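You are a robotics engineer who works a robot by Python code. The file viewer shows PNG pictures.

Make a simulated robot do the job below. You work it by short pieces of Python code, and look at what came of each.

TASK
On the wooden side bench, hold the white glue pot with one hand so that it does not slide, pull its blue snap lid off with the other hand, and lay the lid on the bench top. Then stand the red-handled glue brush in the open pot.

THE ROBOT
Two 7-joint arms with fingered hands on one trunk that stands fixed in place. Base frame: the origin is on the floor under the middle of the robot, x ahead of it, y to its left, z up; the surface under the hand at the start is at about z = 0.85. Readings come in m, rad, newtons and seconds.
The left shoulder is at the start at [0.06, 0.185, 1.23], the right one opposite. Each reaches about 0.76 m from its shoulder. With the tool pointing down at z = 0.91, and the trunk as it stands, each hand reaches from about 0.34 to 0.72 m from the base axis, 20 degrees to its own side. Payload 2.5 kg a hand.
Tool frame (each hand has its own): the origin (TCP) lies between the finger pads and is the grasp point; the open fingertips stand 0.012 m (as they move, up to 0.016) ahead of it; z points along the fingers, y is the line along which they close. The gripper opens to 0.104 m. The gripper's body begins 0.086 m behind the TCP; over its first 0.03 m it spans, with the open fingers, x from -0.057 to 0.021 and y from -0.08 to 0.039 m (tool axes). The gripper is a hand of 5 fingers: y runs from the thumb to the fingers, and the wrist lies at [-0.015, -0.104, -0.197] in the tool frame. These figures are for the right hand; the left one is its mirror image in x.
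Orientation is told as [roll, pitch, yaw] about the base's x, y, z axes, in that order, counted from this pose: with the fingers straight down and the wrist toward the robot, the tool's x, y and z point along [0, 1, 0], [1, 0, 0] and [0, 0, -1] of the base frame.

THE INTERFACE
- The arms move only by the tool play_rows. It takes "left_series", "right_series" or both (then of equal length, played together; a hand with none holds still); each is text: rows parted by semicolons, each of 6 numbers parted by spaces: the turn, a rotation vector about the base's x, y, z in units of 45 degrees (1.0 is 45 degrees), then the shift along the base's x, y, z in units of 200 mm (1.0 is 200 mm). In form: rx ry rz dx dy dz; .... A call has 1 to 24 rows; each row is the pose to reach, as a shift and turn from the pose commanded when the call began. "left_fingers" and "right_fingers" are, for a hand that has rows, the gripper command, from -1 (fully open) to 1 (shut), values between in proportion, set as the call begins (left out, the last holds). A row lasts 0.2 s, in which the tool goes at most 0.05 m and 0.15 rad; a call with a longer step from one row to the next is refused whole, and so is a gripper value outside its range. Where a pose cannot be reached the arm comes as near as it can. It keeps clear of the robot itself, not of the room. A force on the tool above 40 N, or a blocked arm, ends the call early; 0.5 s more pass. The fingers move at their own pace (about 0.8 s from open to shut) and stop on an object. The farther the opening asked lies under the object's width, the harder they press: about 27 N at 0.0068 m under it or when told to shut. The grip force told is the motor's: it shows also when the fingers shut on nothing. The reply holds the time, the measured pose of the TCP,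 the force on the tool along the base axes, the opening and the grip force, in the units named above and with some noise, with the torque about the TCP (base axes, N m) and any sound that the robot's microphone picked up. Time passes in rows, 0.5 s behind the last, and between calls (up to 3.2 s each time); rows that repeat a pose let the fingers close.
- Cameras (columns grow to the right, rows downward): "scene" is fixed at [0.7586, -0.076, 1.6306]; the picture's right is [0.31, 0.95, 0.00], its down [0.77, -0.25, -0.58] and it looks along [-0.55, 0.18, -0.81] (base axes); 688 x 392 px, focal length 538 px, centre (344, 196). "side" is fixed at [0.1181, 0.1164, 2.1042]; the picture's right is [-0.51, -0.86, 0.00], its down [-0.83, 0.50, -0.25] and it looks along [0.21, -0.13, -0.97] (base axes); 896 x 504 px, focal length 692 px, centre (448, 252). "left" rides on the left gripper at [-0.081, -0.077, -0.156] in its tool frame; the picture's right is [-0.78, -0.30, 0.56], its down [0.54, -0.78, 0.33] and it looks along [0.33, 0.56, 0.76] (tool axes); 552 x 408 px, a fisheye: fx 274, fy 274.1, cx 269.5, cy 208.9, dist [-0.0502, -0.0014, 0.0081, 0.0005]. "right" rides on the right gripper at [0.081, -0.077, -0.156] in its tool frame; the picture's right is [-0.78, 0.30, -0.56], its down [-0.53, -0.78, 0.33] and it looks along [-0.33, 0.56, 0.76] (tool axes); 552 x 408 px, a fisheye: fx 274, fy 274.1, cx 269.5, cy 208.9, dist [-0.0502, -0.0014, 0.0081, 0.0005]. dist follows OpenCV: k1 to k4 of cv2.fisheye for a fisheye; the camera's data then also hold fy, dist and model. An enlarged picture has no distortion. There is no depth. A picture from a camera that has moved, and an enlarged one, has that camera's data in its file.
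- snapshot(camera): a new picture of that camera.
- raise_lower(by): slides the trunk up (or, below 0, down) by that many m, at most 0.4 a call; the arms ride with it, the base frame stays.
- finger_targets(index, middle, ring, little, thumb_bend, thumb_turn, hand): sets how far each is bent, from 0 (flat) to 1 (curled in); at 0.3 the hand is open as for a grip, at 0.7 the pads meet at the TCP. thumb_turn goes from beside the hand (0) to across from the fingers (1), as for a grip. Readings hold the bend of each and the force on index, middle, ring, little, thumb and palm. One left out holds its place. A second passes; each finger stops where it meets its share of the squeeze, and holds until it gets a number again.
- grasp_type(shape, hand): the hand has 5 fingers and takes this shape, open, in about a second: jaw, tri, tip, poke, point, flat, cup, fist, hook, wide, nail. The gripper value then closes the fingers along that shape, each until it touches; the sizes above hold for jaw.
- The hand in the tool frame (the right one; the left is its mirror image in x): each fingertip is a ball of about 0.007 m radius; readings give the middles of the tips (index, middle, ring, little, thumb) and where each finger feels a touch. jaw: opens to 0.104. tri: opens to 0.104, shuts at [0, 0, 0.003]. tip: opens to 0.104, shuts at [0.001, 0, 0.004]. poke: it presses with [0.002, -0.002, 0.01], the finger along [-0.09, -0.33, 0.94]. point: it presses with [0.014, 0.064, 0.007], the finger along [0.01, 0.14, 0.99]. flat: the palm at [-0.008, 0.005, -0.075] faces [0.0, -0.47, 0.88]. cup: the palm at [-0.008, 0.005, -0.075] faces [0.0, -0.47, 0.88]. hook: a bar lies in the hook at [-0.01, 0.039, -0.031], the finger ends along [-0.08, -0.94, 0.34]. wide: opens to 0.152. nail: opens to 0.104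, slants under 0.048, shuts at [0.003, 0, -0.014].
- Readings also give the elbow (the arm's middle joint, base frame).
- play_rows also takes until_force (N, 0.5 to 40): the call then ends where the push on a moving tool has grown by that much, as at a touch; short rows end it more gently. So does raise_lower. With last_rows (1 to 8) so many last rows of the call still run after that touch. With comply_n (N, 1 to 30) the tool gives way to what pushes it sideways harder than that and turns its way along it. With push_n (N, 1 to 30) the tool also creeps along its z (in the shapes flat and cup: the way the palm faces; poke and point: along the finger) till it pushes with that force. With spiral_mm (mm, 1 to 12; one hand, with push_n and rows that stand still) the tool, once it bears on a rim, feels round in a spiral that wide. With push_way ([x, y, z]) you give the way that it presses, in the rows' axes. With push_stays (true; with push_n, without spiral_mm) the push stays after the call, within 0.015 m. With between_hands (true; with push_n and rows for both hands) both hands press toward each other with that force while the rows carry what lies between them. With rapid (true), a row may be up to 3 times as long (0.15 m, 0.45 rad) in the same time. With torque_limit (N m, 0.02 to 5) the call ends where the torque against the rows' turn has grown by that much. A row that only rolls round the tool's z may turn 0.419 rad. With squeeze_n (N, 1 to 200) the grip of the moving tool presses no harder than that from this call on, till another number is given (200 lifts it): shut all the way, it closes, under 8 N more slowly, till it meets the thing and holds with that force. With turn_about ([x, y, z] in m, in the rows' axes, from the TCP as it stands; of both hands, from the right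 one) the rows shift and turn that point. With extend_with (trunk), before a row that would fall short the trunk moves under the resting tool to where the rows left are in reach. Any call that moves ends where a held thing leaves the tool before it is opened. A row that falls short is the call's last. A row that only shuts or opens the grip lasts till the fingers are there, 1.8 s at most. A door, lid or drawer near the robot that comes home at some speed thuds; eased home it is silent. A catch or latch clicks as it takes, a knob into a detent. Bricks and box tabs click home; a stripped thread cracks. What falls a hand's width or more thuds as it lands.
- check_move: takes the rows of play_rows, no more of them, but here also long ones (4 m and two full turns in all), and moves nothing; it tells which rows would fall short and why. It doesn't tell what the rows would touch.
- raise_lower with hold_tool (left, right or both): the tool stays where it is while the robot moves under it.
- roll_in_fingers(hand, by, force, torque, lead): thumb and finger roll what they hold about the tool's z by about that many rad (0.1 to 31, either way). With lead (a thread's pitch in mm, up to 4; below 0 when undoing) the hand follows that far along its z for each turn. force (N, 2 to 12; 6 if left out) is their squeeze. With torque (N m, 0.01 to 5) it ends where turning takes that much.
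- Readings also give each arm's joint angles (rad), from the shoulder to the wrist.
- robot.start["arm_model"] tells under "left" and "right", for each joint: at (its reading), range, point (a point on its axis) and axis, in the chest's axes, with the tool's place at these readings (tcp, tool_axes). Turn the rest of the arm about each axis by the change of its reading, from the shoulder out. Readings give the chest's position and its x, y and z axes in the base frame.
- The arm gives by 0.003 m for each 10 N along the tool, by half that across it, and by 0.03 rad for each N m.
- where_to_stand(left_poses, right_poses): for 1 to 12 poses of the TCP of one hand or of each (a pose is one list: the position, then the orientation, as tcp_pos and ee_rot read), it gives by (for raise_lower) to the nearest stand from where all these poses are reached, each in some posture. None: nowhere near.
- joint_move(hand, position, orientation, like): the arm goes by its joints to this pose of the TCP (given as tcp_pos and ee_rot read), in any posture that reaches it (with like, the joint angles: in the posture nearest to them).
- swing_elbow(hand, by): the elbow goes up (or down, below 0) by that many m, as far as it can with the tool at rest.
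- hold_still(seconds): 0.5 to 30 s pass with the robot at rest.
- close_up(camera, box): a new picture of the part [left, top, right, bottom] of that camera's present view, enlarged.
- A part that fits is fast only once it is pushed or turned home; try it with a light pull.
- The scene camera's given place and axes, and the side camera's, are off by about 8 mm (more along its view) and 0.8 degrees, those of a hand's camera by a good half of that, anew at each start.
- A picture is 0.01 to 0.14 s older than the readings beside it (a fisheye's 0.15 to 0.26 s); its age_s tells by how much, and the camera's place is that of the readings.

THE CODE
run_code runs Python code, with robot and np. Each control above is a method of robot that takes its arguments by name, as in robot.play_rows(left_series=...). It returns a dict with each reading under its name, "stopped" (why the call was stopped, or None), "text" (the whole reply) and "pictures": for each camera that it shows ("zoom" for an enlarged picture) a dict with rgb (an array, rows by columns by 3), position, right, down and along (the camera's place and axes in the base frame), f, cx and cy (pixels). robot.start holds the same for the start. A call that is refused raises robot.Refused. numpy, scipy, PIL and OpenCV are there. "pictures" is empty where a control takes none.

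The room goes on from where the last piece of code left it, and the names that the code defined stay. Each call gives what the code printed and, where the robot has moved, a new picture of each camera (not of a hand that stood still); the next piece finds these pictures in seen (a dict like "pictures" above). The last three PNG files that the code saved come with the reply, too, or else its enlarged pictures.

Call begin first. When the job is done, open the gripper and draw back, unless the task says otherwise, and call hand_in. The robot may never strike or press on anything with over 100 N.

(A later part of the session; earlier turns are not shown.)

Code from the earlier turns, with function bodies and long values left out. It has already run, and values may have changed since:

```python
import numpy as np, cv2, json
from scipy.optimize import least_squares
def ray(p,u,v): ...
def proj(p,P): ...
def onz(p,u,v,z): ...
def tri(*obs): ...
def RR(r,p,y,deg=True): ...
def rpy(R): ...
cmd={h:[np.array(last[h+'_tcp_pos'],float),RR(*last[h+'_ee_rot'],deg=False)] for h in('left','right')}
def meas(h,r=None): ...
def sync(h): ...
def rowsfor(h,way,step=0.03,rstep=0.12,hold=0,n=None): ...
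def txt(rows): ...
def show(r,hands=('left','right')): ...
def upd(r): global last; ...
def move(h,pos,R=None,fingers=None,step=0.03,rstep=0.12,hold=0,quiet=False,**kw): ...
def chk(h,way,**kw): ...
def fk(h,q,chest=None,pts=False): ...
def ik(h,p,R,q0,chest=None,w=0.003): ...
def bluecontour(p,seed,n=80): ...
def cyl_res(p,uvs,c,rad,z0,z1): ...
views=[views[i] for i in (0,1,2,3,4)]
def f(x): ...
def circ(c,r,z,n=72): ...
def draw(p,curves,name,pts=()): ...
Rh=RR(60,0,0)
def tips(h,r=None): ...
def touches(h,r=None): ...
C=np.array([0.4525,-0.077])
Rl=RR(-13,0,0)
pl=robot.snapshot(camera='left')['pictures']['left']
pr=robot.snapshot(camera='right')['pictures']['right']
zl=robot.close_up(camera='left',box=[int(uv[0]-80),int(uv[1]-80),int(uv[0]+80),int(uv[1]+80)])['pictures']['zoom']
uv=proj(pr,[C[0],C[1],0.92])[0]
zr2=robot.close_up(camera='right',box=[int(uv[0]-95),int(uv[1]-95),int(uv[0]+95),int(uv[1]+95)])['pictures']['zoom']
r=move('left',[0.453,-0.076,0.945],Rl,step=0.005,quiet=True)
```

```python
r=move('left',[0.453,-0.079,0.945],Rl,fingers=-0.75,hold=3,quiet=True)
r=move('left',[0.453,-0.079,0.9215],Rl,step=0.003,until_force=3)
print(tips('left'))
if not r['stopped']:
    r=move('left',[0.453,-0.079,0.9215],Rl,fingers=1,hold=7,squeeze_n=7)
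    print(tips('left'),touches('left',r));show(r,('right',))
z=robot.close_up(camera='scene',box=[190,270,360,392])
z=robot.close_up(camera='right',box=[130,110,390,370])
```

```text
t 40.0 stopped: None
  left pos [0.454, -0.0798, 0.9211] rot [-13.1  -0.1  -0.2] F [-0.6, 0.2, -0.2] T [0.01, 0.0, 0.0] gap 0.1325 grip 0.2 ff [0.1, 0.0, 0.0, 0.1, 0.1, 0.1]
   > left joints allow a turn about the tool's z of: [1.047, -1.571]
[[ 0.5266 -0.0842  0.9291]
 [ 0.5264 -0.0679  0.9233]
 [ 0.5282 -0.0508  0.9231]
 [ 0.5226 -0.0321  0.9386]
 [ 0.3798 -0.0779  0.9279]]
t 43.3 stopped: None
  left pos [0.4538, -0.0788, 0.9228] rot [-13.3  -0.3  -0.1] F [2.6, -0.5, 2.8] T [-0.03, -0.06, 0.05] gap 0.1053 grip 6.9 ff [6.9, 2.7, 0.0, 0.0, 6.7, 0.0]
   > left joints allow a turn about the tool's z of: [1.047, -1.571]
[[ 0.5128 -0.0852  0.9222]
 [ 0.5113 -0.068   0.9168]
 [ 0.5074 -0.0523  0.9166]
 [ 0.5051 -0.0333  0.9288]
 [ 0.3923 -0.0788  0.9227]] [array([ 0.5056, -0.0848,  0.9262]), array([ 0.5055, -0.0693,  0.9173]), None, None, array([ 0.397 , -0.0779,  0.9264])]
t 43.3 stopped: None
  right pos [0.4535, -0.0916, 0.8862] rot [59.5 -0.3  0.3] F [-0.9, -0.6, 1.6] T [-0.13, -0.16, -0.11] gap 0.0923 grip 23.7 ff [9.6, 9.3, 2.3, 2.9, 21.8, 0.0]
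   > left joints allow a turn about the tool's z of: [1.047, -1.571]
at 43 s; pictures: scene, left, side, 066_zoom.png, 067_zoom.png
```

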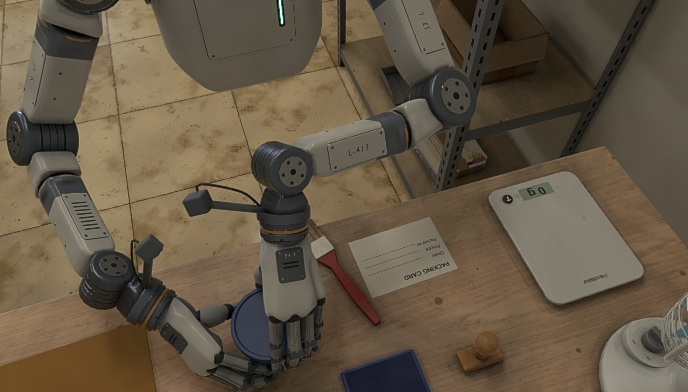

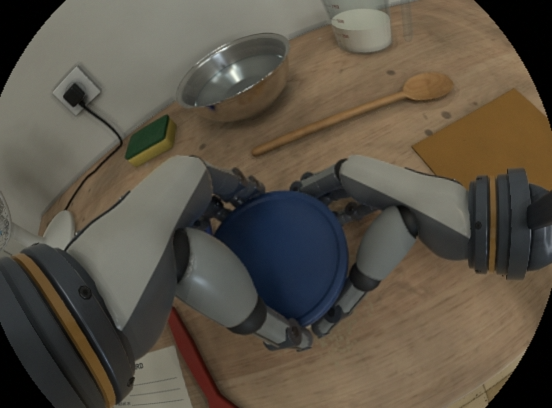

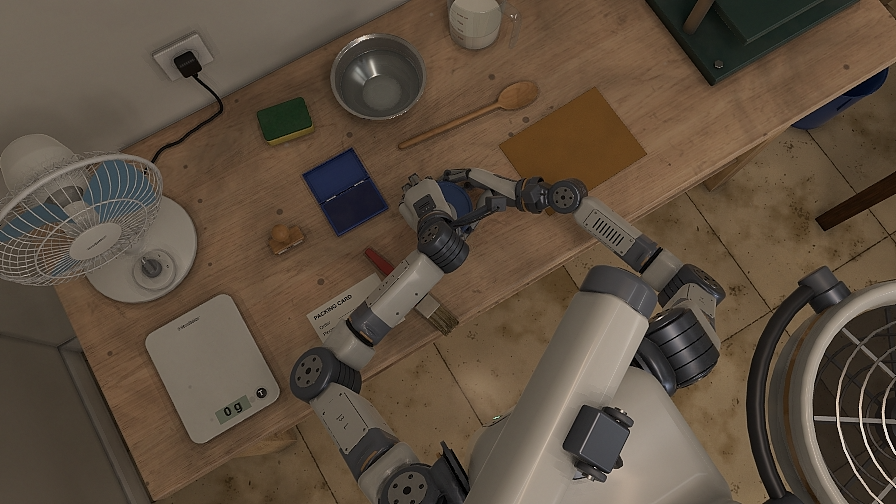

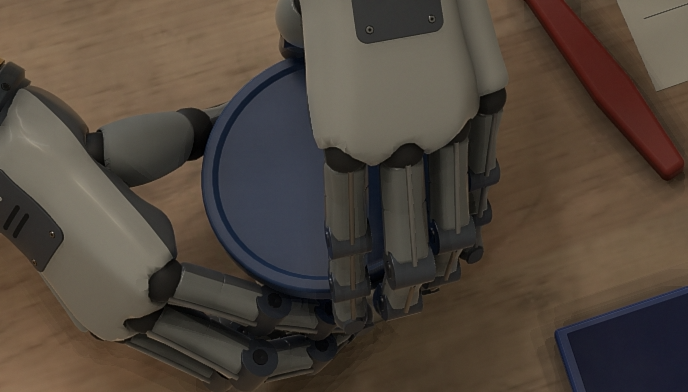

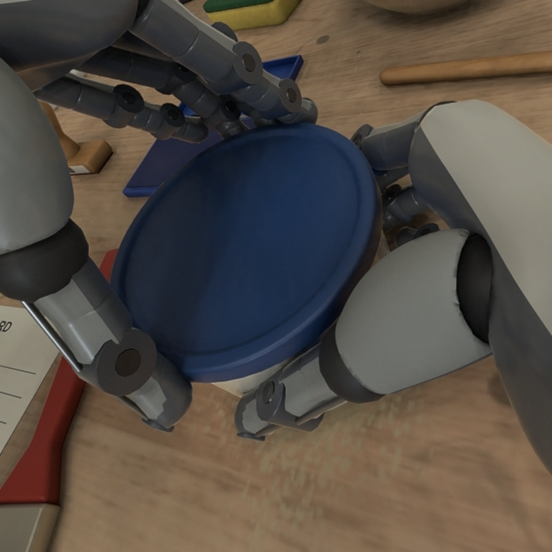

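```python
r=move('left',[0.453,-0.079,0.9205],Rl,fingers=1,hold=4,squeeze_n=27)
print(tips('left'),touches('left',r));show(r,('right',))
r=move('right',[0.4535,-0.091,0.8845],Rh,hold=2)
for zz in (0.924,0.927):
    r=move('left',[0.453,-0.079,zz],Rl,step=0.001,hold=2)
    show(r,('right',));print(touches('left',r))
```

```text
t 44.5 stopped: None
  left pos [0.4521, -0.0796, 0.9245] rot [-13.6  -0.2  -0.2] F [-1.6, 2.3, 9.5] T [-0.09, 0.06, 0.02] gap 0.0971 grip 27.0 ff [20.8, 8.8, 0.4, 0.1, 31.1, 0.0]
   > left joints allow a turn about the tool's z of: [1.047, -1.571]
[[ 0.5111 -0.0861  0.9233]
 [ 0.5096 -0.0689  0.9183]
 [ 0.5068 -0.0531  0.9177]
 [ 0.5035 -0.0342  0.9302]
 [ 0.3909 -0.0798  0.923 ]] [array([ 0.5047, -0.086 ,  0.9258]), array([ 0.5052, -0.0698,  0.9183]), array([ 0.5003, -0.0559,  0.9172]), None, array([ 0.3969, -0.0783,  0.926 ])]
t 44.5 stopped: None
  right pos [0.4533, -0.0916, 0.8863] rot [59.4 -0.1  0.2] F [-0.6, -0.6, 0.4] T [-0.08, -0.13, -0.06] gap 0.0923 grip 23.9 ff [10.2, 9.8, 2.6, 2.8, 21.3, 0.0]
   > left joints allow a turn about the tool's z of: [1.047, -1.571]
t 45.2 stopped: None
  right pos [0.4534, -0.0916, 0.8863] rot [59.4 -0.1  0.2] F [-1.5, -0.4, 2.2] T [-0.09, -0.08, -0.05] gap 0.0923 grip 24.3 ff [9.8, 9.3, 2.3, 3.0, 21.6, 0.0]
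   > right joints allow a turn about the tool's z of: [0.0, -1.222]
t 46.5 stopped: None
  left pos [0.4531, -0.079, 0.925] rot [-13.4   0.   -0.1] F [0.7, -0.4, 2.6] T [-0.14, 0.0, 0.0] gap 0.0972 grip 27.5 ff [20.6, 8.5, 0.5, 0.0, 27.9, 0.0]
   > left joints allow a turn about the tool's z of: [2.443, -1.571]
t 46.5 stopped: None
  right pos [0.4535, -0.0917, 0.8862] rot [59.4 -0.1  0.2] F [-2.2, -0.2, 2.7] T [-0.14, -0.11, -0.01] gap 0.0923 grip 24.2 ff [9.1, 9.0, 2.4, 3.0, 21.5, 0.0]
   > left joints allow a turn about the tool's z of: [2.443, -1.571]
[array([ 0.5061, -0.0851,  0.9268]), array([ 0.5063, -0.0697,  0.9189]), array([ 0.5008, -0.0554,  0.9191]), None, array([ 0.3981, -0.0784,  0.926 ])]
t 48.0 stopped: None
  left pos [0.4527, -0.0794, 0.9251] rot [-13.3   0.   -0.1] F [2.9, -0.5, -1.6] T [-0.07, -0.01, 0.02] gap 0.0972 grip 27.1 ff [19.7, 8.4, 3.0, 0.1, 27.6, 0.0]
   > left joints allow a turn about the tool's z of: [2.443, -1.571]
t 48.0 stopped: None
  right pos [0.4535, -0.0917, 0.8862] rot [59.4 -0.2  0.3] F [-2.8, 0.2, 2.7] T [-0.12, -0.15, -0.02] gap 0.0921 grip 23.7 ff [8.8, 8.6, 2.4, 2.7, 21.9, 0.0]
   > left joints allow a turn about the tool's z of: [2.443, -1.571]
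[array([ 0.5058, -0.0854,  0.9256]), array([ 0.5058, -0.0695,  0.9186]), array([ 0.5001, -0.0563,  0.9181]), None, array([ 0.3961, -0.0788,  0.9259])]
at 48 s; pictures: scene, left, side
```

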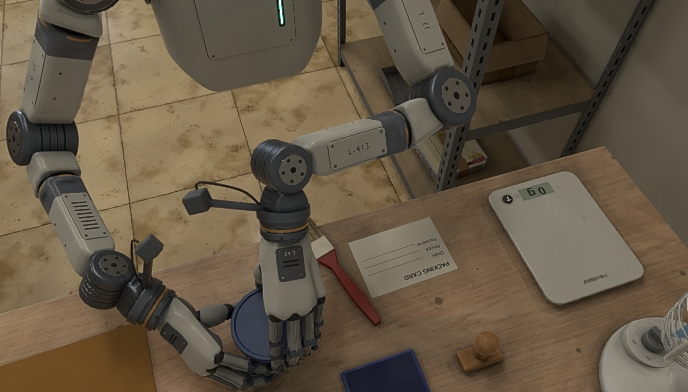

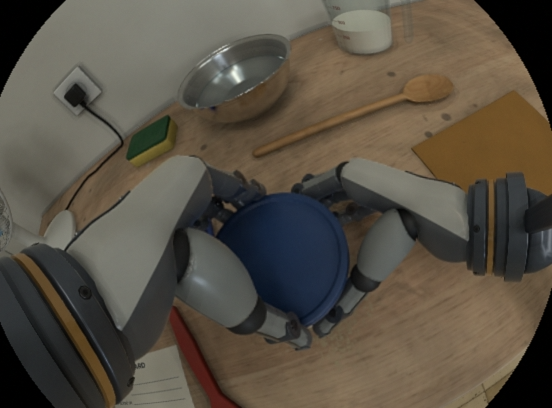

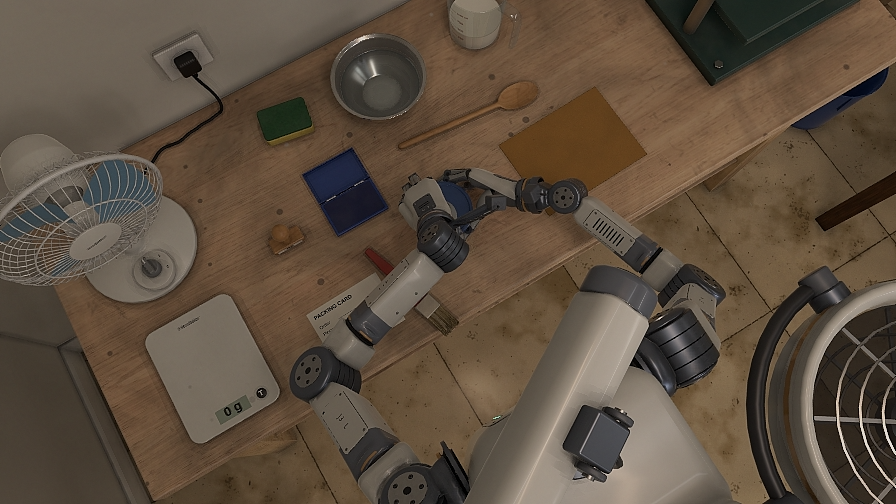

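```python
def both(lp,lR,rp,rR,n=3,hold=2,**kw):
    a,ea=rowsfor('left',[(lp,lR)],n=n,hold=hold);b_,eb=rowsfor('right',[(rp,rR)],n=n,hold=hold)
    r=upd(robot.play_rows(left_series=txt(a),right_series=txt(b_),**kw))
    if r['stopped']: sync('left');sync('right')
    else: cmd['left']=ea;cmd['right']=eb
    return r
zl_,zr_=0.927,0.8845
for i in range(4):
    zl_+=0.003;zr_-=0.001
    r=both([0.453,-0.079,zl_],Rl,[0.4535,-0.091,zr_],Rh)
    print('--',zl_,zr_);show(r);print(touches('left',r))
    if r['stopped'] or (i>0 and r['left_contact_force'][2]>-2): break
```

```text
-- 0.93 0.8835
t 49.1 stopped: None
  left pos [0.4543, -0.0795, 0.9262] rot [-13.2   0.   -0.1] F [2.6, -2.2, -5.3] T [-0.05, -0.01, 0.02] gap 0.0972 grip 26.9 ff [19.0, 8.3, 2.8, 0.0, 26.5, 0.1]
  right pos [0.4529, -0.0909, 0.886] rot [59.6 -0.4  0.3] F [-3.8, 0.0, 5.4] T [-0.09, -0.21, -0.06] gap 0.0921 grip 24.2 ff [9.0, 8.1, 2.0, 2.9, 21.5, 0.0]
   > left joints allow a turn about the tool's z of: [2.443, -1.571]
   > right joints allow a turn about the tool's z of: [0.0, -1.222]
[array([ 0.5076, -0.0858,  0.926 ]), array([ 0.5081, -0.0696,  0.9198]), array([ 0.5018, -0.0542,  0.9194]), None, array([ 0.3985, -0.079 ,  0.9264])]
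-- 0.933 0.8825
t 50.5 stopped: None
  left pos [0.4534, -0.0793, 0.9325] rot [-13.2  -0.1  -0.1] F [1.5, 0.1, 0.0] T [-0.03, 0.01, 0.01] gap 0.0965 grip 27.2 ff [19.0, 8.1, 2.6, 0.1, 27.5, 0.0]
  right pos [0.4542, -0.0916, 0.8855] rot [59.4 -0.5  0.2] F [-1.5, 0.1, 5.5] T [-0.26, -0.14, -0.04] gap 0.0921 grip 24.2 ff [8.7, 8.1, 2.3, 4.2, 20.0, 0.0]
   > left joints allow a turn about the tool's z of: [2.443, -1.571]
   > right joints allow a turn about the tool's z of: [0.0, -1.222]
   > heard: pop
[array([ 0.5056, -0.0843,  0.9316]), array([ 0.5049, -0.0701,  0.9258]), array([ 0.5011, -0.0541,  0.9244]), None, array([ 0.397 , -0.0788,  0.93  ])]
at 51 s; pictures: scene, left, side
```

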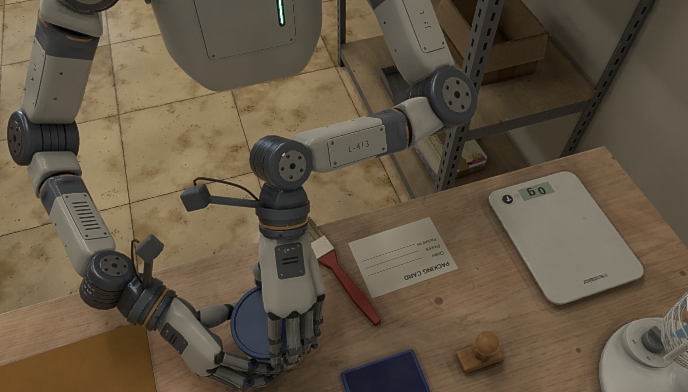

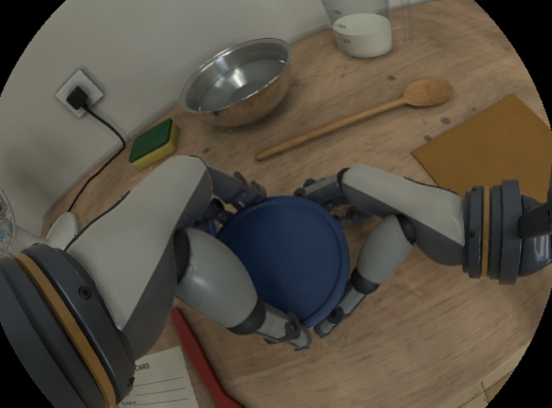

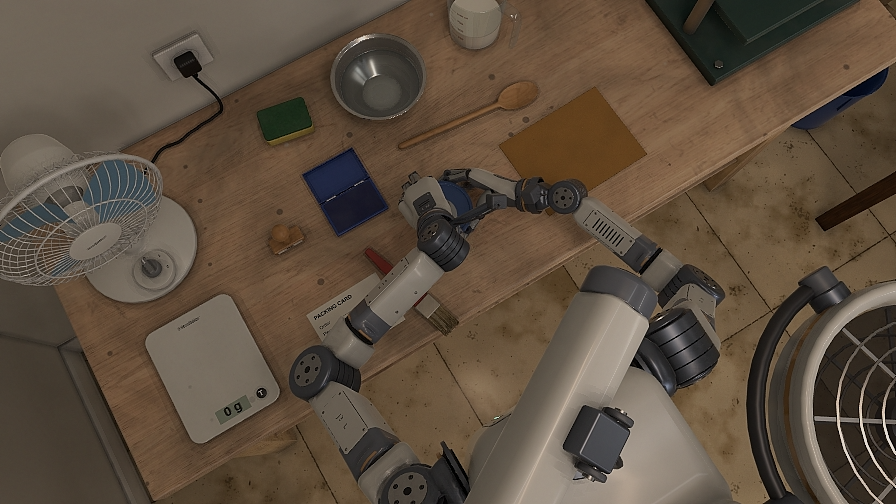

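```python
r=move('right',[0.4535,-0.091,0.8845],Rh,quiet=True)
r=move('left',[0.453,-0.078,0.955],Rl,step=0.003,until_force=6)
if not r['stopped']:
    r=move('left',[0.453,-0.06,0.99],Rl,step=0.008)
    r=move('left',[0.44,0.06,1.0],Rl,step=0.015,hold=1)
    print(touches('left',r));show(r,('right',))
z=robot.close_up(camera='scene',box=[190,260,380,392])
z=robot.close_up(camera='right',box=[130,110,390,370])
```

```text
t 52.0 stopped: stopped in row 3 (left hand): the force on the tool changed by as much as was asked; the commanded pose now lies on the row's line, as far along as the tool got
  left pos [0.4627, -0.0772, 0.9418] rot [-13.3  -1.3   0.3] F [16.5, 0.3, 4.1] T [0.01, -0.24, 0.01] gap 0.0391 grip 18.9 ff [14.3, 8.6, 0.0, 0.0, 0.0, 0.0]
   > left joints allow a turn about the tool's z of: [2.443, -1.745]
   > stopped in row 3 (left hand): the force on the tool changed by as much as was asked; the commanded pose now lies on the row's line, as far along as the tool got
at 53 s; pictures: scene, right, left, side, 079_zoom.png, 080_zoom.png
```

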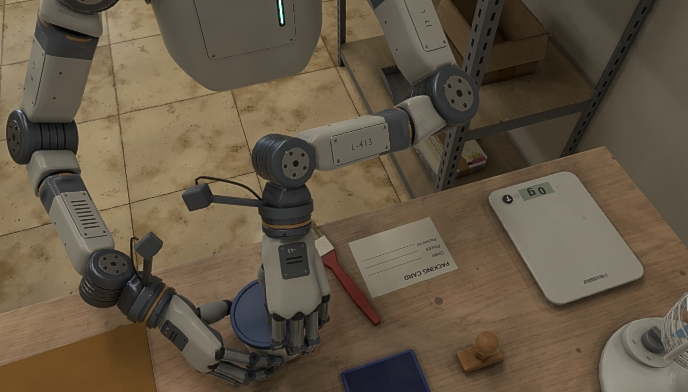

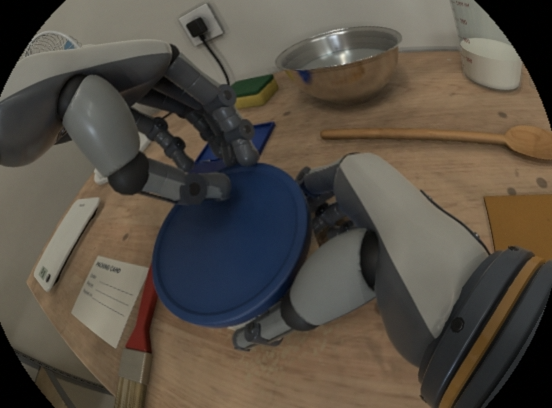

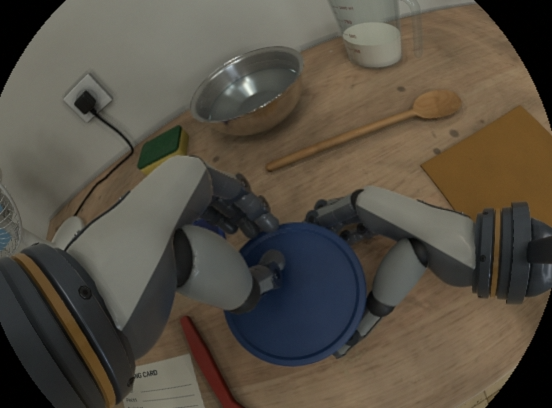

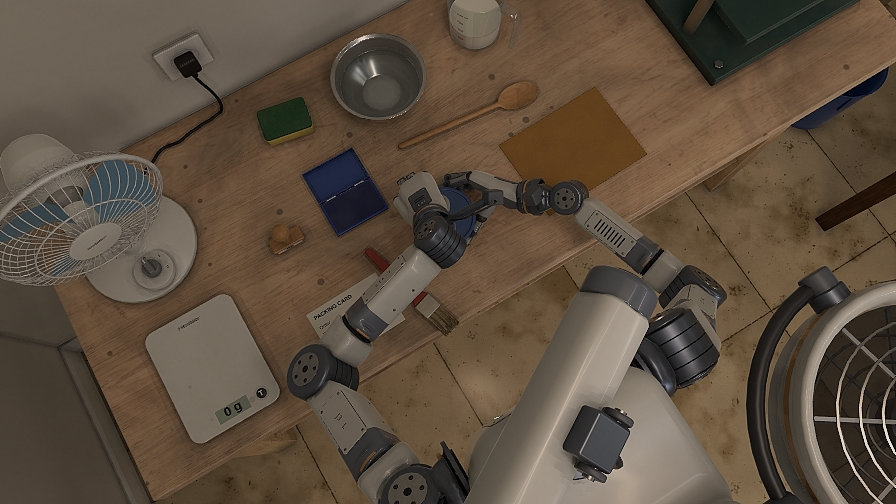

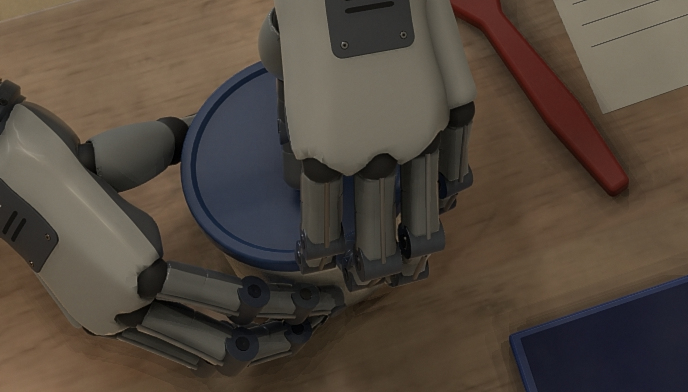

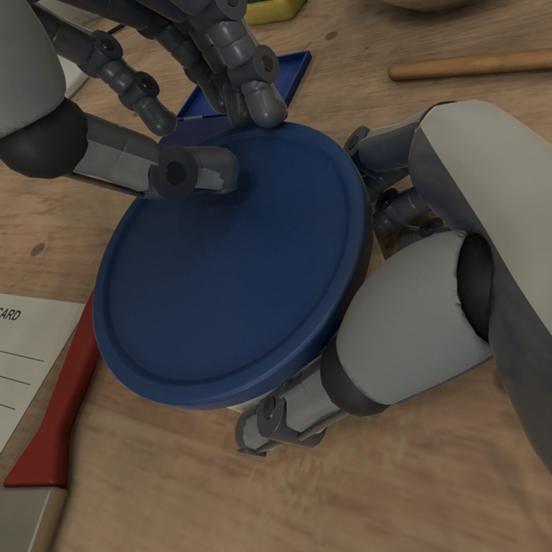

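```python
print(r['text'])
print(tips('left'),touches('left',r));print(tips('right'),touches('right',r))
z=robot.close_up(camera='left',box=[190,190,400,400]);zl=z['pictures']['zoom']
z=robot.close_up(camera='side',box=[380,150,520,260])
```

```text
time_s: 52.0
left_tcp_pos: [0.4627, -0.0772, 0.9418]
left_ee_rot: [-0.233, -0.023, 0.005]
left_contact_force: [16.5, 0.3, 4.1]
left_ft_torque: [0.01, -0.24, 0.01]
left_finger_gap: 0.0391
left_grip_force: 18.9
left_shape: wide
left_bend: [0.52, 0.48, 0.4, 0.55, 0.64, 1.0]
left_finger forces: [14.3, 8.6, 0.0, 0.0, 0.0, 0.0]
left_fingertips: [[-0.0061, 0.0296, 0.0035], [0.0119, 0.0352, 0.0039], [0.0263, 0.0462, 0.0013], [0.043, 0.0286, -0.0129], [-0.002, -0.0046, -0.0023]]
left_touch: [[-0.0058, 0.0308, 0.0104], [0.0105, 0.0302, 0.0052], -, -, -]
left_joint angles: [0.929, 0.223, -1.227, 1.749, 0.368, -1.449, 1.379]
left_elbow: [0.2774, 0.2266, 1.0748]
right_tcp_pos: [0.449, -0.088, 0.8847]
right_ee_rot: [1.037, -0.012, 0.019]
right_contact_force: [-13.0, -1.0, 6.9]
right_ft_torque: [-0.01, -0.17, 0.17]
right_finger_gap: 0.0948
right_grip_force: 23.7
right_shape: wide
right_bend: [0.38, 0.41, 0.44, 0.47, 0.33, 0.99]
right_finger forces: [5.3, 5.2, 0.3, 0.5, 23.8, 0.0]
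right_fingertips: [[0.0075, 0.0477, 0.0049], [-0.011, 0.0448, 0.0047], [-0.0267, 0.0418, 0.0007], [-0.0417, 0.0402, -0.0121], [-0.0009, -0.0571, 0.0024]]
right_touch: [[0.007, 0.0436, 0.0022], [-0.0103, 0.0407, 0.0062], -, [-0.046, 0.0436, -0.007], [0.0017, -0.046, -0.0192]]
right_joint angles: [0.079, 0.604, -0.326, 1.616, 1.564, -0.649, 0.112]
right_elbow: [0.0985, -0.3303, 1.0091]
left joints allow a turn about the tool's z of: [2.443, -1.745]
trunk travel left (down, up): [-0.625, 0.315]
chest position: [-0.001, 0.001, 1.2298]
chest axes: [[1.0, 0.0, 0.0003], [0.0, 1.0, -0.0002], [-0.0003, 0.0002, 1.0]]
stopped in row 3 (left hand): the force on the tool changed by as much as was asked; the commanded pose now lies on the row's line, as far along as the tool got
[[ 0.4924 -0.0838  0.9405]
 [ 0.498  -0.0663  0.9361]
 [ 0.5089 -0.0517  0.9355]
 [ 0.491  -0.0322  0.9451]
 [ 0.458  -0.0786  0.9444]] [array([ 0.4937, -0.0851,  0.9337]), array([ 0.493, -0.068,  0.935]), None, None, None]
[[ 0.4965 -0.0791  0.8892]
 [ 0.494  -0.0887  0.8734]
 [ 0.4913 -0.1002  0.8619]
 [ 0.4901 -0.1189  0.8554]
 [ 0.3919 -0.0875  0.882 ]] [array([ 0.4924, -0.0817,  0.8901]), array([ 0.4898, -0.0871,  0.8732]), None, array([ 0.4936, -0.1166,  0.8492]), array([ 0.4032, -0.1045,  0.8954])]
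at 55 s; pictures: 082_zoom.png, 083_zoom.png
```

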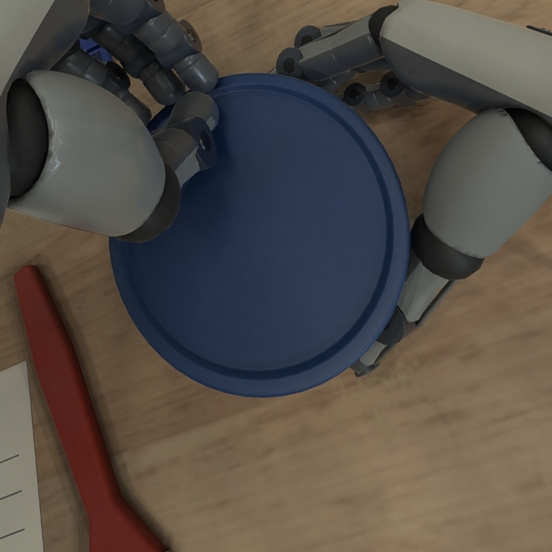

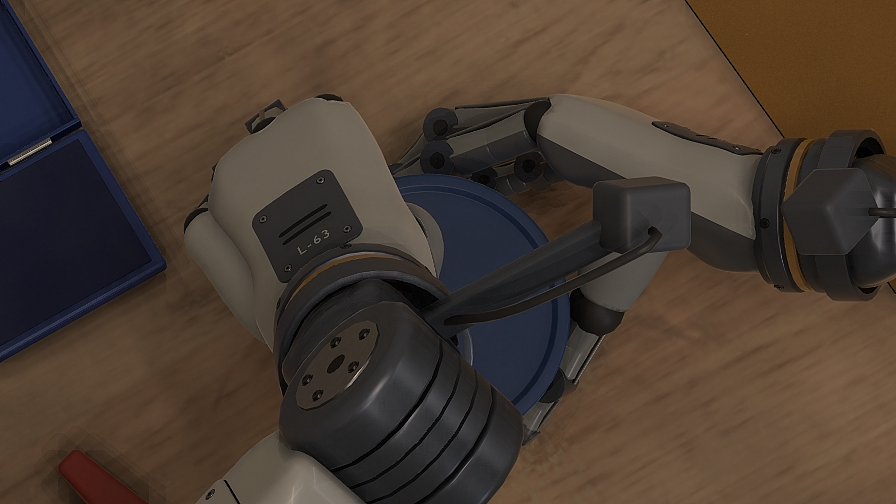

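```python
Z='0 0 0 0 0 0'
for g in (0.2,-0.1,-0.4,-0.75):
    r=upd(robot.play_rows(left_series='; '.join([Z]*3),left_fingers=g));show(r)
sync('left')
r=move('left',[0.452,-0.074,0.965],Rl,step=0.006,hold=1)
print(tips('right'),touches('right',r))
pl=robot.snapshot(camera='left')['pictures']['left'];pr=robot.snapshot(camera='right')['pictures']['right']
uv=proj(pl,[C[0],C[1],0.92])[0]
zl=robot.close_up(camera='left',box=[int(uv[0]-90),int(uv[1]-90),int(uv[0]+90),int(uv[1]+90)])['pictures']['zoom']
zr2=robot.close_up(camera='right',box=[130,130,350,350])['pictures']['zoom']
z=robot.close_up(camera='scene',box=[190,260,380,392])
```

```text
t 59.2 stopped: None
  left pos [0.4702, -0.0703, 0.9448] rot [-13.1  -2.7   1.3] F [-0.1, -0.5, 0.4] T [0.03, -0.02, -0.02] gap 0.0602 grip 0.1 ff [0.1, 0.0, 0.0, 0.1, 0.1, 0.0]
  right pos [0.4529, -0.0902, 0.8853] rot [59.3 -0.5  0.5] F [-0.3, 0.8, 0.6] T [-0.07, -0.03, 0.03] gap 0.0889 grip 24.2 ff [11.0, 8.3, 0.1, 1.6, 17.3, 0.0]
   > left hand out of reach, approached as far as the arm can: row 1 (row 1: the arm can't take that pose from this posture; short by 0.0 m and 0.052 rad)
   > left joints allow a turn about the tool's z of: [2.443, -1.745]
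t 60.5 stopped: None
  left pos [0.4702, -0.0703, 0.9448] rot [-13.1  -2.7   1.3] F [0.1, -0.6, -0.3] T [0.0, 0.0, 0.01] gap 0.0831 grip 0.0 ff [0.1, 0.0, 0.1, 0.0, 0.0, 0.1]
  right pos [0.4529, -0.0902, 0.8853] rot [59.3 -0.3  0.4] F [-1.0, 1.1, 1.6] T [-0.08, 0.06, -0.04] gap 0.0889 grip 23.8 ff [10.7, 8.0, 0.0, 1.7, 16.8, 0.0]
   > left joints allow a turn about the tool's z of: [2.443, -1.745]
t 61.5 stopped: None
  left pos [0.4702, -0.0703, 0.9448] rot [-13.1  -2.7   1.3] F [-0.8, 0.4, -0.8] T [-0.01, 0.0, 0.0] gap 0.1078 grip 0.0 ff [0.1, 0.1, 0.0, 0.0, 0.1, 0.0]
  right pos [0.4529, -0.0902, 0.8853] rot [59.3 -0.3  0.4] F [0.1, 0.3, 2.0] T [-0.03, 0.07, -0.02] gap 0.0887 grip 23.4 ff [10.6, 7.7, 0.0, 1.7, 16.1, 0.0]
   > left joints allow a turn about the tool's z of: [2.443, -1.745]
t 62.8 stopped: None
  left pos [0.4702, -0.0703, 0.9448] rot [-13.1  -2.7   1.3] F [0.0, 0.2, 0.4] T [0.0, -0.01, 0.01] gap 0.1322 grip 0.0 ff [0.0, 0.1, 0.0, 0.1, 0.1, 0.0]
  right pos [0.4529, -0.0902, 0.8853] rot [59.3 -0.3  0.4] F [0.0, 0.7, 1.5] T [-0.07, 0.0, -0.03] gap 0.0886 grip 24.5 ff [10.4, 7.6, 0.0, 1.7, 15.8, 0.1]
   > left joints allow a turn about the tool's z of: [2.443, -1.745]
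!! off target [-0.0167 -0.0083 -0.009 ]
t 64.4 stopped: None
  left pos [0.4353, -0.0823, 0.956] rot [-12.9   0.    0.1] F [0.8, 0.6, 0.0] T [-0.03, -0.01, 0.0] gap 0.1322 grip 0.2 ff [0.0, 0.0, 0.1, 0.0, 0.1, 0.0]
   > left joints allow a turn about the tool's z of: [2.793, -1.92]
[[ 0.4999 -0.0824  0.889 ]
 [ 0.4975 -0.092   0.8742]
 [ 0.4951 -0.1032  0.8626]
 [ 0.4978 -0.1229  0.8562]
 [ 0.399  -0.089   0.8816]] [array([ 0.4961, -0.081 ,  0.8897]), array([ 0.4938, -0.0916,  0.8742]), None, array([ 0.5015, -0.1211,  0.8503]), array([ 0.4037, -0.0869,  0.8826])]
at 64 s; pictures: scene, right, left, side, 091_zoom.png, 092_zoom.png, 093_zoom.png
```

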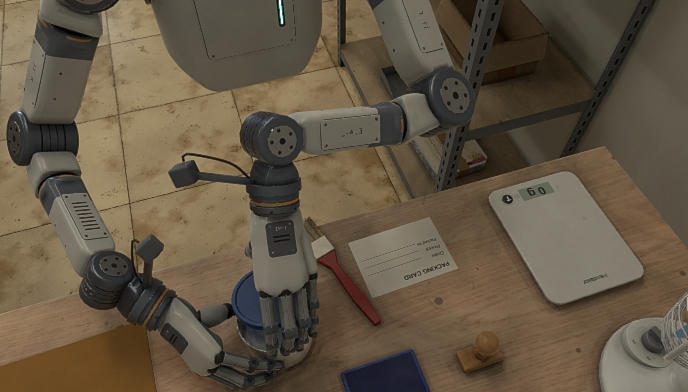

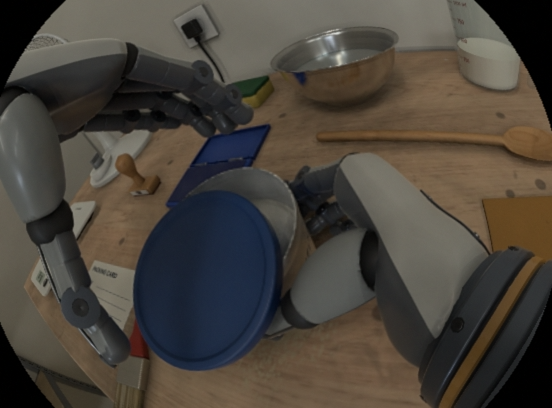

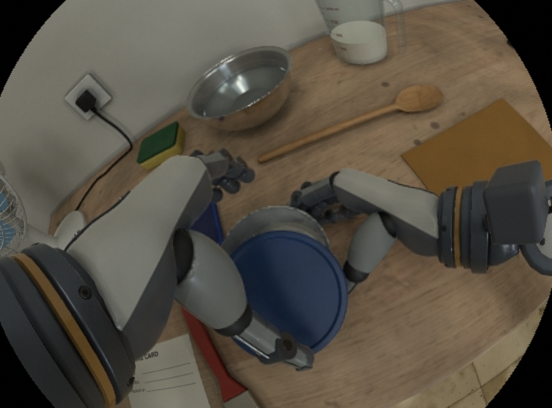

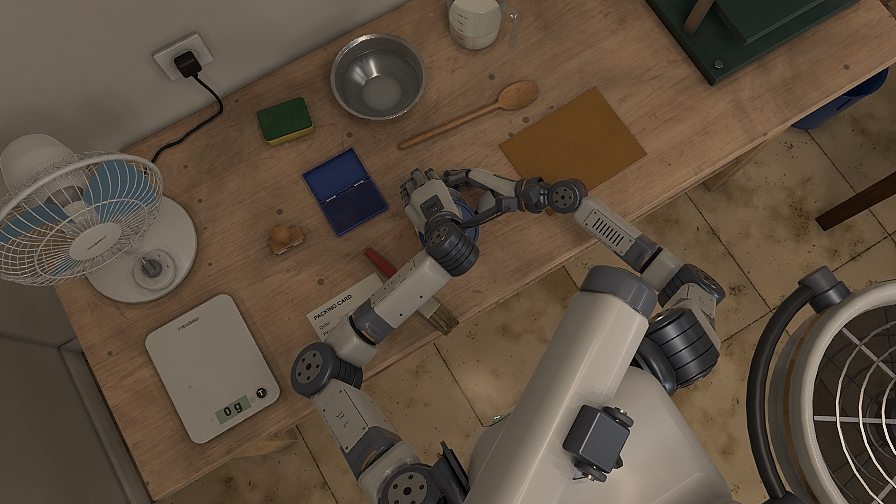

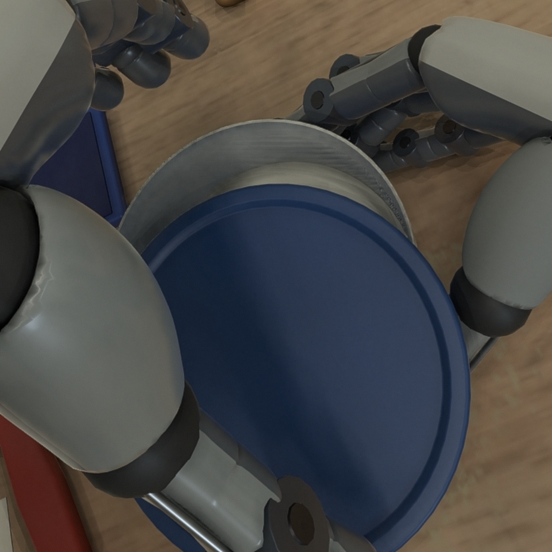

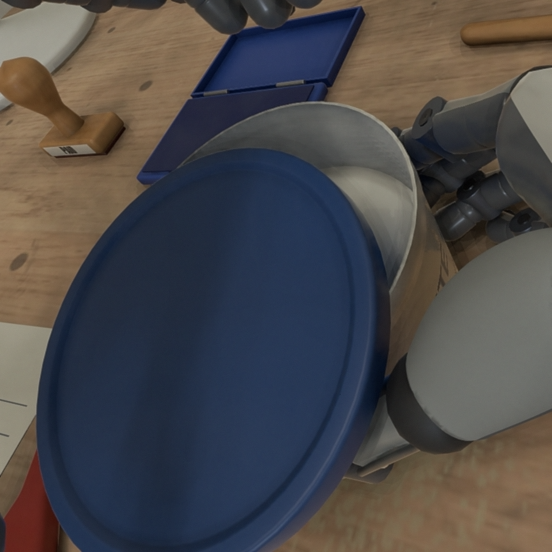

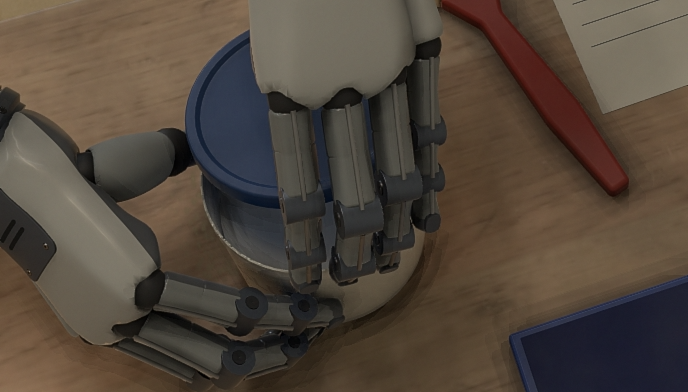

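```python
sync('left')
r=move('left',[0.44,-0.075,0.99],Rl,step=0.008,hold=1)
r=move('left',[0.44,0.03,1.0],Rl,step=0.015,hold=2)
zs=robot.close_up(camera='scene',box=[200,255,350,385])['pictures']['zoom']
zd=robot.close_up(camera='side',box=[390,165,510,265])['pictures']['zoom']
zr2=robot.close_up(camera='right',box=[110,150,340,380])['pictures']['zoom']
pl=robot.snapshot(camera='left')['pictures']['left'];pr=robot.snapshot(camera='right')['pictures']['right']
```

```text
t 66.0 stopped: None
  left pos [0.4398, -0.0761, 0.9902] rot [-12.9   0.    0.1] F [-0.4, -0.9, -0.2] T [0.01, 0.0, -0.02] gap 0.1322 grip 0.1 ff [0.0, 0.0, 0.0, 0.0, 0.0, 0.0]
   > left joints allow a turn about the tool's z of: [2.967, -2.094]
t 68.3 stopped: None
  left pos [0.4394, 0.0301, 1.0016] rot [-12.9   0.    0.1] F [0.0, -0.3, 0.1] T [0.01, 0.01, -0.01] gap 0.1322 grip 0.0 ff [0.1, 0.0, 0.0, 0.0, 0.0, 0.0]
   > left joints allow a turn about the tool's z of: [3.84, -1.745]
at 68 s; pictures: scene, left, side, 097_zoom.png, 098_zoom.png, 099_zoom.png
```

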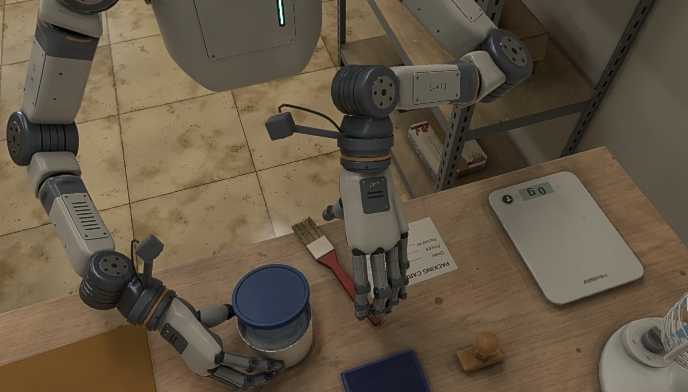

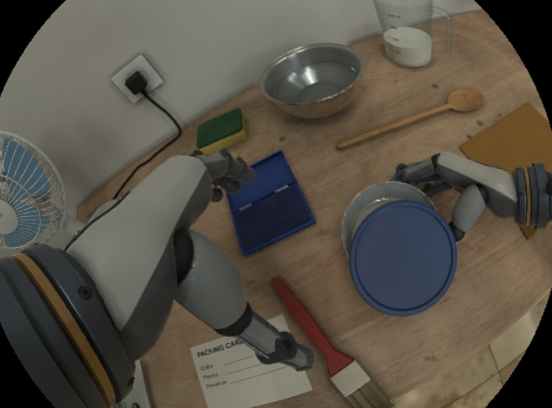

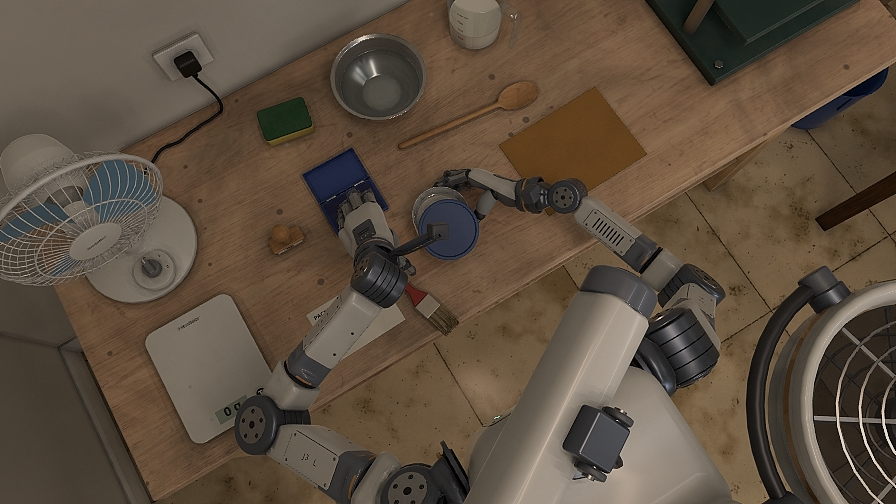

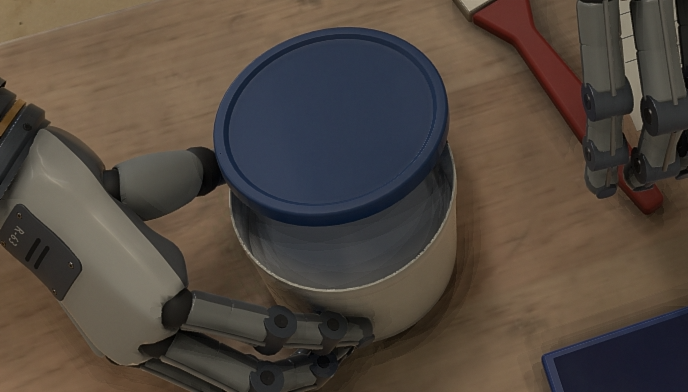

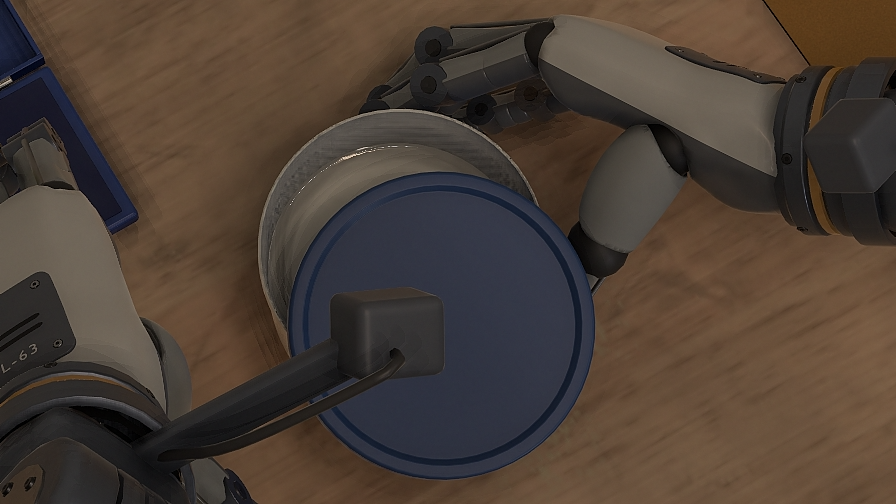

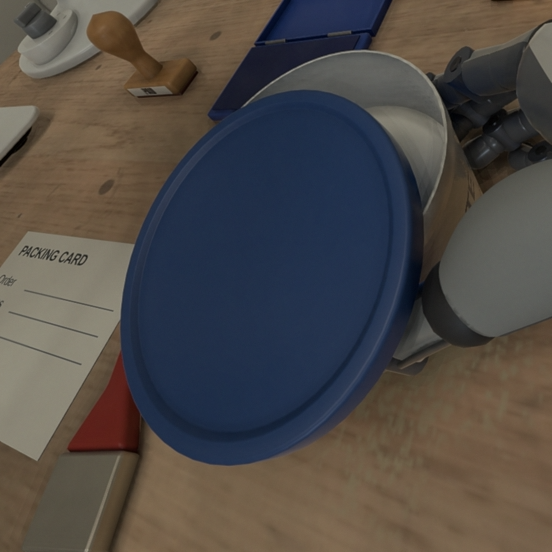

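```python
def rays(p,uvs):
    D=np.array([ray(p,u,v)[1] for u,v in uvs]);return np.array(p['position']),D
def lid_res(o,D,c,n,rad,th):
    # c: centre of the top face; min radial distance along the ray within the slab
    out=[]
    for hgt in np.linspace(0,-th,7):
        t=((c+n*hgt-o)@n)/(D@n);P=o+D*t[:,None]-(c+n*hgt);out.append(np.linalg.norm(P,axis=1))
    return np.min(out,axis=0)-rad
uv=proj(pl,[0.425,-0.075,0.93])[0]
zl=robot.close_up(camera='left',box=[int(uv[0]-80),int(uv[1]-80),int(uv[0]+80),int(uv[1]+80)])['pictures']['zoom']
V=[(zs,bluecontour(zs,(330,110),120)),(zd,bluecontour(zd,(500,330),120)),(zr2,bluecontour(zr2,(270,270),120)),(zl,bluecontour(zl,(276,276),120))]
V[0]=(zs,np.array([uv for uv in V[0][1] if uv[1]<165]+[(225,182),(245,205),(275,220),(310,225),(345,222),(385,208),(420,182),(440,155)],float))
V[1]=(zd,np.array([uv for uv in V[1][1] if not(uv[0]<450 and 280<uv[1]<430)]))
# calibrate fixed cameras on the closed lid seen at the start
c0=np.array([0.4545,-0.0805,0.9267]);offs=[]
for p,uv in views[:2]:
    o,D=rays(p,uv)
    s=least_squares(lambda x:np.r_[lid_res(o+x[:3],D,c0,np.array([0,0,1.]),x[3],0.0105)/0.0005,x[:3]/0.006],np.r_[0,0,0,0.054],loss='cauchy',x_scale=0.001);print('cal',s.x);offs.append(s.x[:3])
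offs+=[np.zeros(3),np.zeros(3)]
RV=[rays(p,uv) for p,uv in V]
def nrm(a,b): n=np.array([a,b,1.]);return n/np.linalg.norm(n)
def f(x):
    out=[]
    for i,(o,D) in enumerate(RV):
        off=x[6+3*i:9+3*i]
        out+= [lid_res(o+offs[i]+off,D,x[:3],nrm(*x[3:5]),x[5],0.0105)/0.0007,off/(0.001 if i<2 else 0.003)*3]
    return np.concatenate(out)
s=least_squares(f,np.r_[0.425,-0.072,0.93,-0.2,0,0.054,np.zeros(12)],loss='cauchy',x_scale=np.r_[[0.001]*3,0.02,0.02,[0.001]*13]);print(s.x,np.std(s.fun))
Lc=s.x[:3].copy();Ln=nrm(*s.x[3:5]);Lr=s.x[5];print(Lc,Ln,np.degrees(np.arccos(Ln[2])))
def circ3(c,n,r,m=72):
    a_=np.cross([0,1,0],n);a_/=np.linalg.norm(a_);b_=np.cross(n,a_);t=np.linspace(0,2*np.pi,m);return c+r*(np.outer(np.cos(t),a_)+np.outer(np.sin(t),b_))
for i,nm in ((0,'o1.png'),(2,'o2.png'),(3,'o3.png')):
    d=-(offs[i]+s.x[6+3*i:9+3*i])
    draw(V[i][0],[circ3(Lc+d,Ln,Lr),circ3(Lc+d-0.0105*Ln,Ln,Lr),circ([0.45,-0.077],0.051,0.9235)+d],nm,V[i][1])
```

```text
cal [ 0.0016  0.0035 -0.      0.0541]
cal [ 0.0007 -0.0052  0.0009  0.0533]
[ 0.4139 -0.0682  0.9308 -0.2508  0.0172  0.0538 -0.0025  0.0001 -0.0047  0.     -0.0001  0.      0.      0.0043 -0.0004  0.0003 -0.001   0.004 ] 11.171717467453504
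[ 0.4139 -0.0682  0.9308] [-0.2432  0.0167  0.9698] 14.111719534180297
at 68 s; pictures: o1.png, o2.png, o3.png
```

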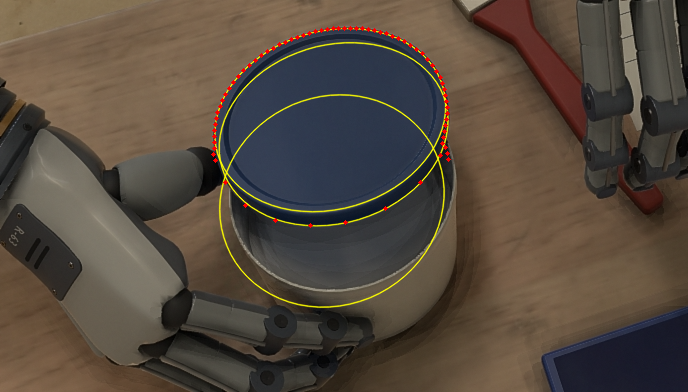

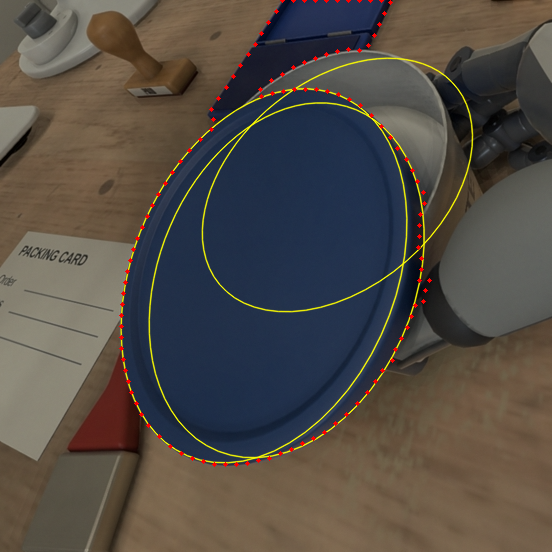

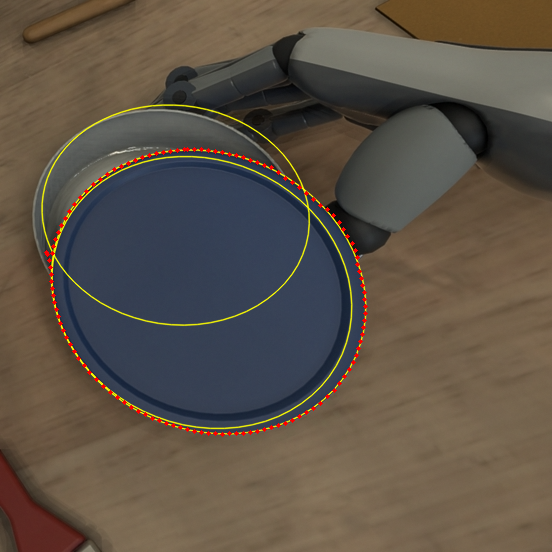

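```python
Rg=RR(-4,-14,0)
G=Lc-0.007*Ln+np.array([0,-0.002,0]);print(G)
chk('left',[(G+0.06*Ln,Rg),(G,Rg)],step=0.02)
r=move('left',G+0.06*Ln,Rg,step=0.012,rstep=0.06,hold=1)
r=move('left',G+0.025*Ln,Rg,step=0.006,hold=2)
print(tips('left'))
z=robot.close_up(camera='right',box=[60,100,360,400])
z=robot.close_up(camera='left',box=[170,130,400,400])
```

```text
[ 0.4156 -0.0703  0.924 ]
every row is in reach
left fingertips at the last pose, as now bent (base frame): [[0.485, -0.077, 0.949], [0.486, -0.06, 0.947], [0.486, -0.042, 0.95], [0.477, -0.026, 0.967], [0.342, -0.07, 0.914]]
t 70.9 stopped: None
  left pos [0.4, -0.069, 0.9846] rot [ -4.  -14.3   0.1] F [0.0, 0.0, 0.1] T [0.02, -0.05, -0.02] gap 0.1322 grip 0.1 ff [0.0, 0.0, 0.0, 0.1, 0.0, 0.1]
   > left joints allow a turn about the tool's z of: [4.538, -0.175]
t 72.8 stopped: None
  left pos [0.4099, -0.0704, 0.9485] rot [ -4.  -14.3   0.2] F [0.9, 0.5, 0.3] T [-0.03, -0.02, -0.03] gap 0.1322 grip 0.0 ff [0.0, 0.1, 0.0, 0.1, 0.1, 0.0]
   > left joints allow a turn about the tool's z of: [1.571, -0.524]
[[ 0.4788 -0.0752  0.9725]
 [ 0.4806 -0.0584  0.9704]
 [ 0.48   -0.0416  0.9733]
 [ 0.4715 -0.0246  0.9914]
 [ 0.3361 -0.0697  0.9372]]
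at 73 s; pictures: scene, left, side, 107_zoom.png, 108_zoom.png
```

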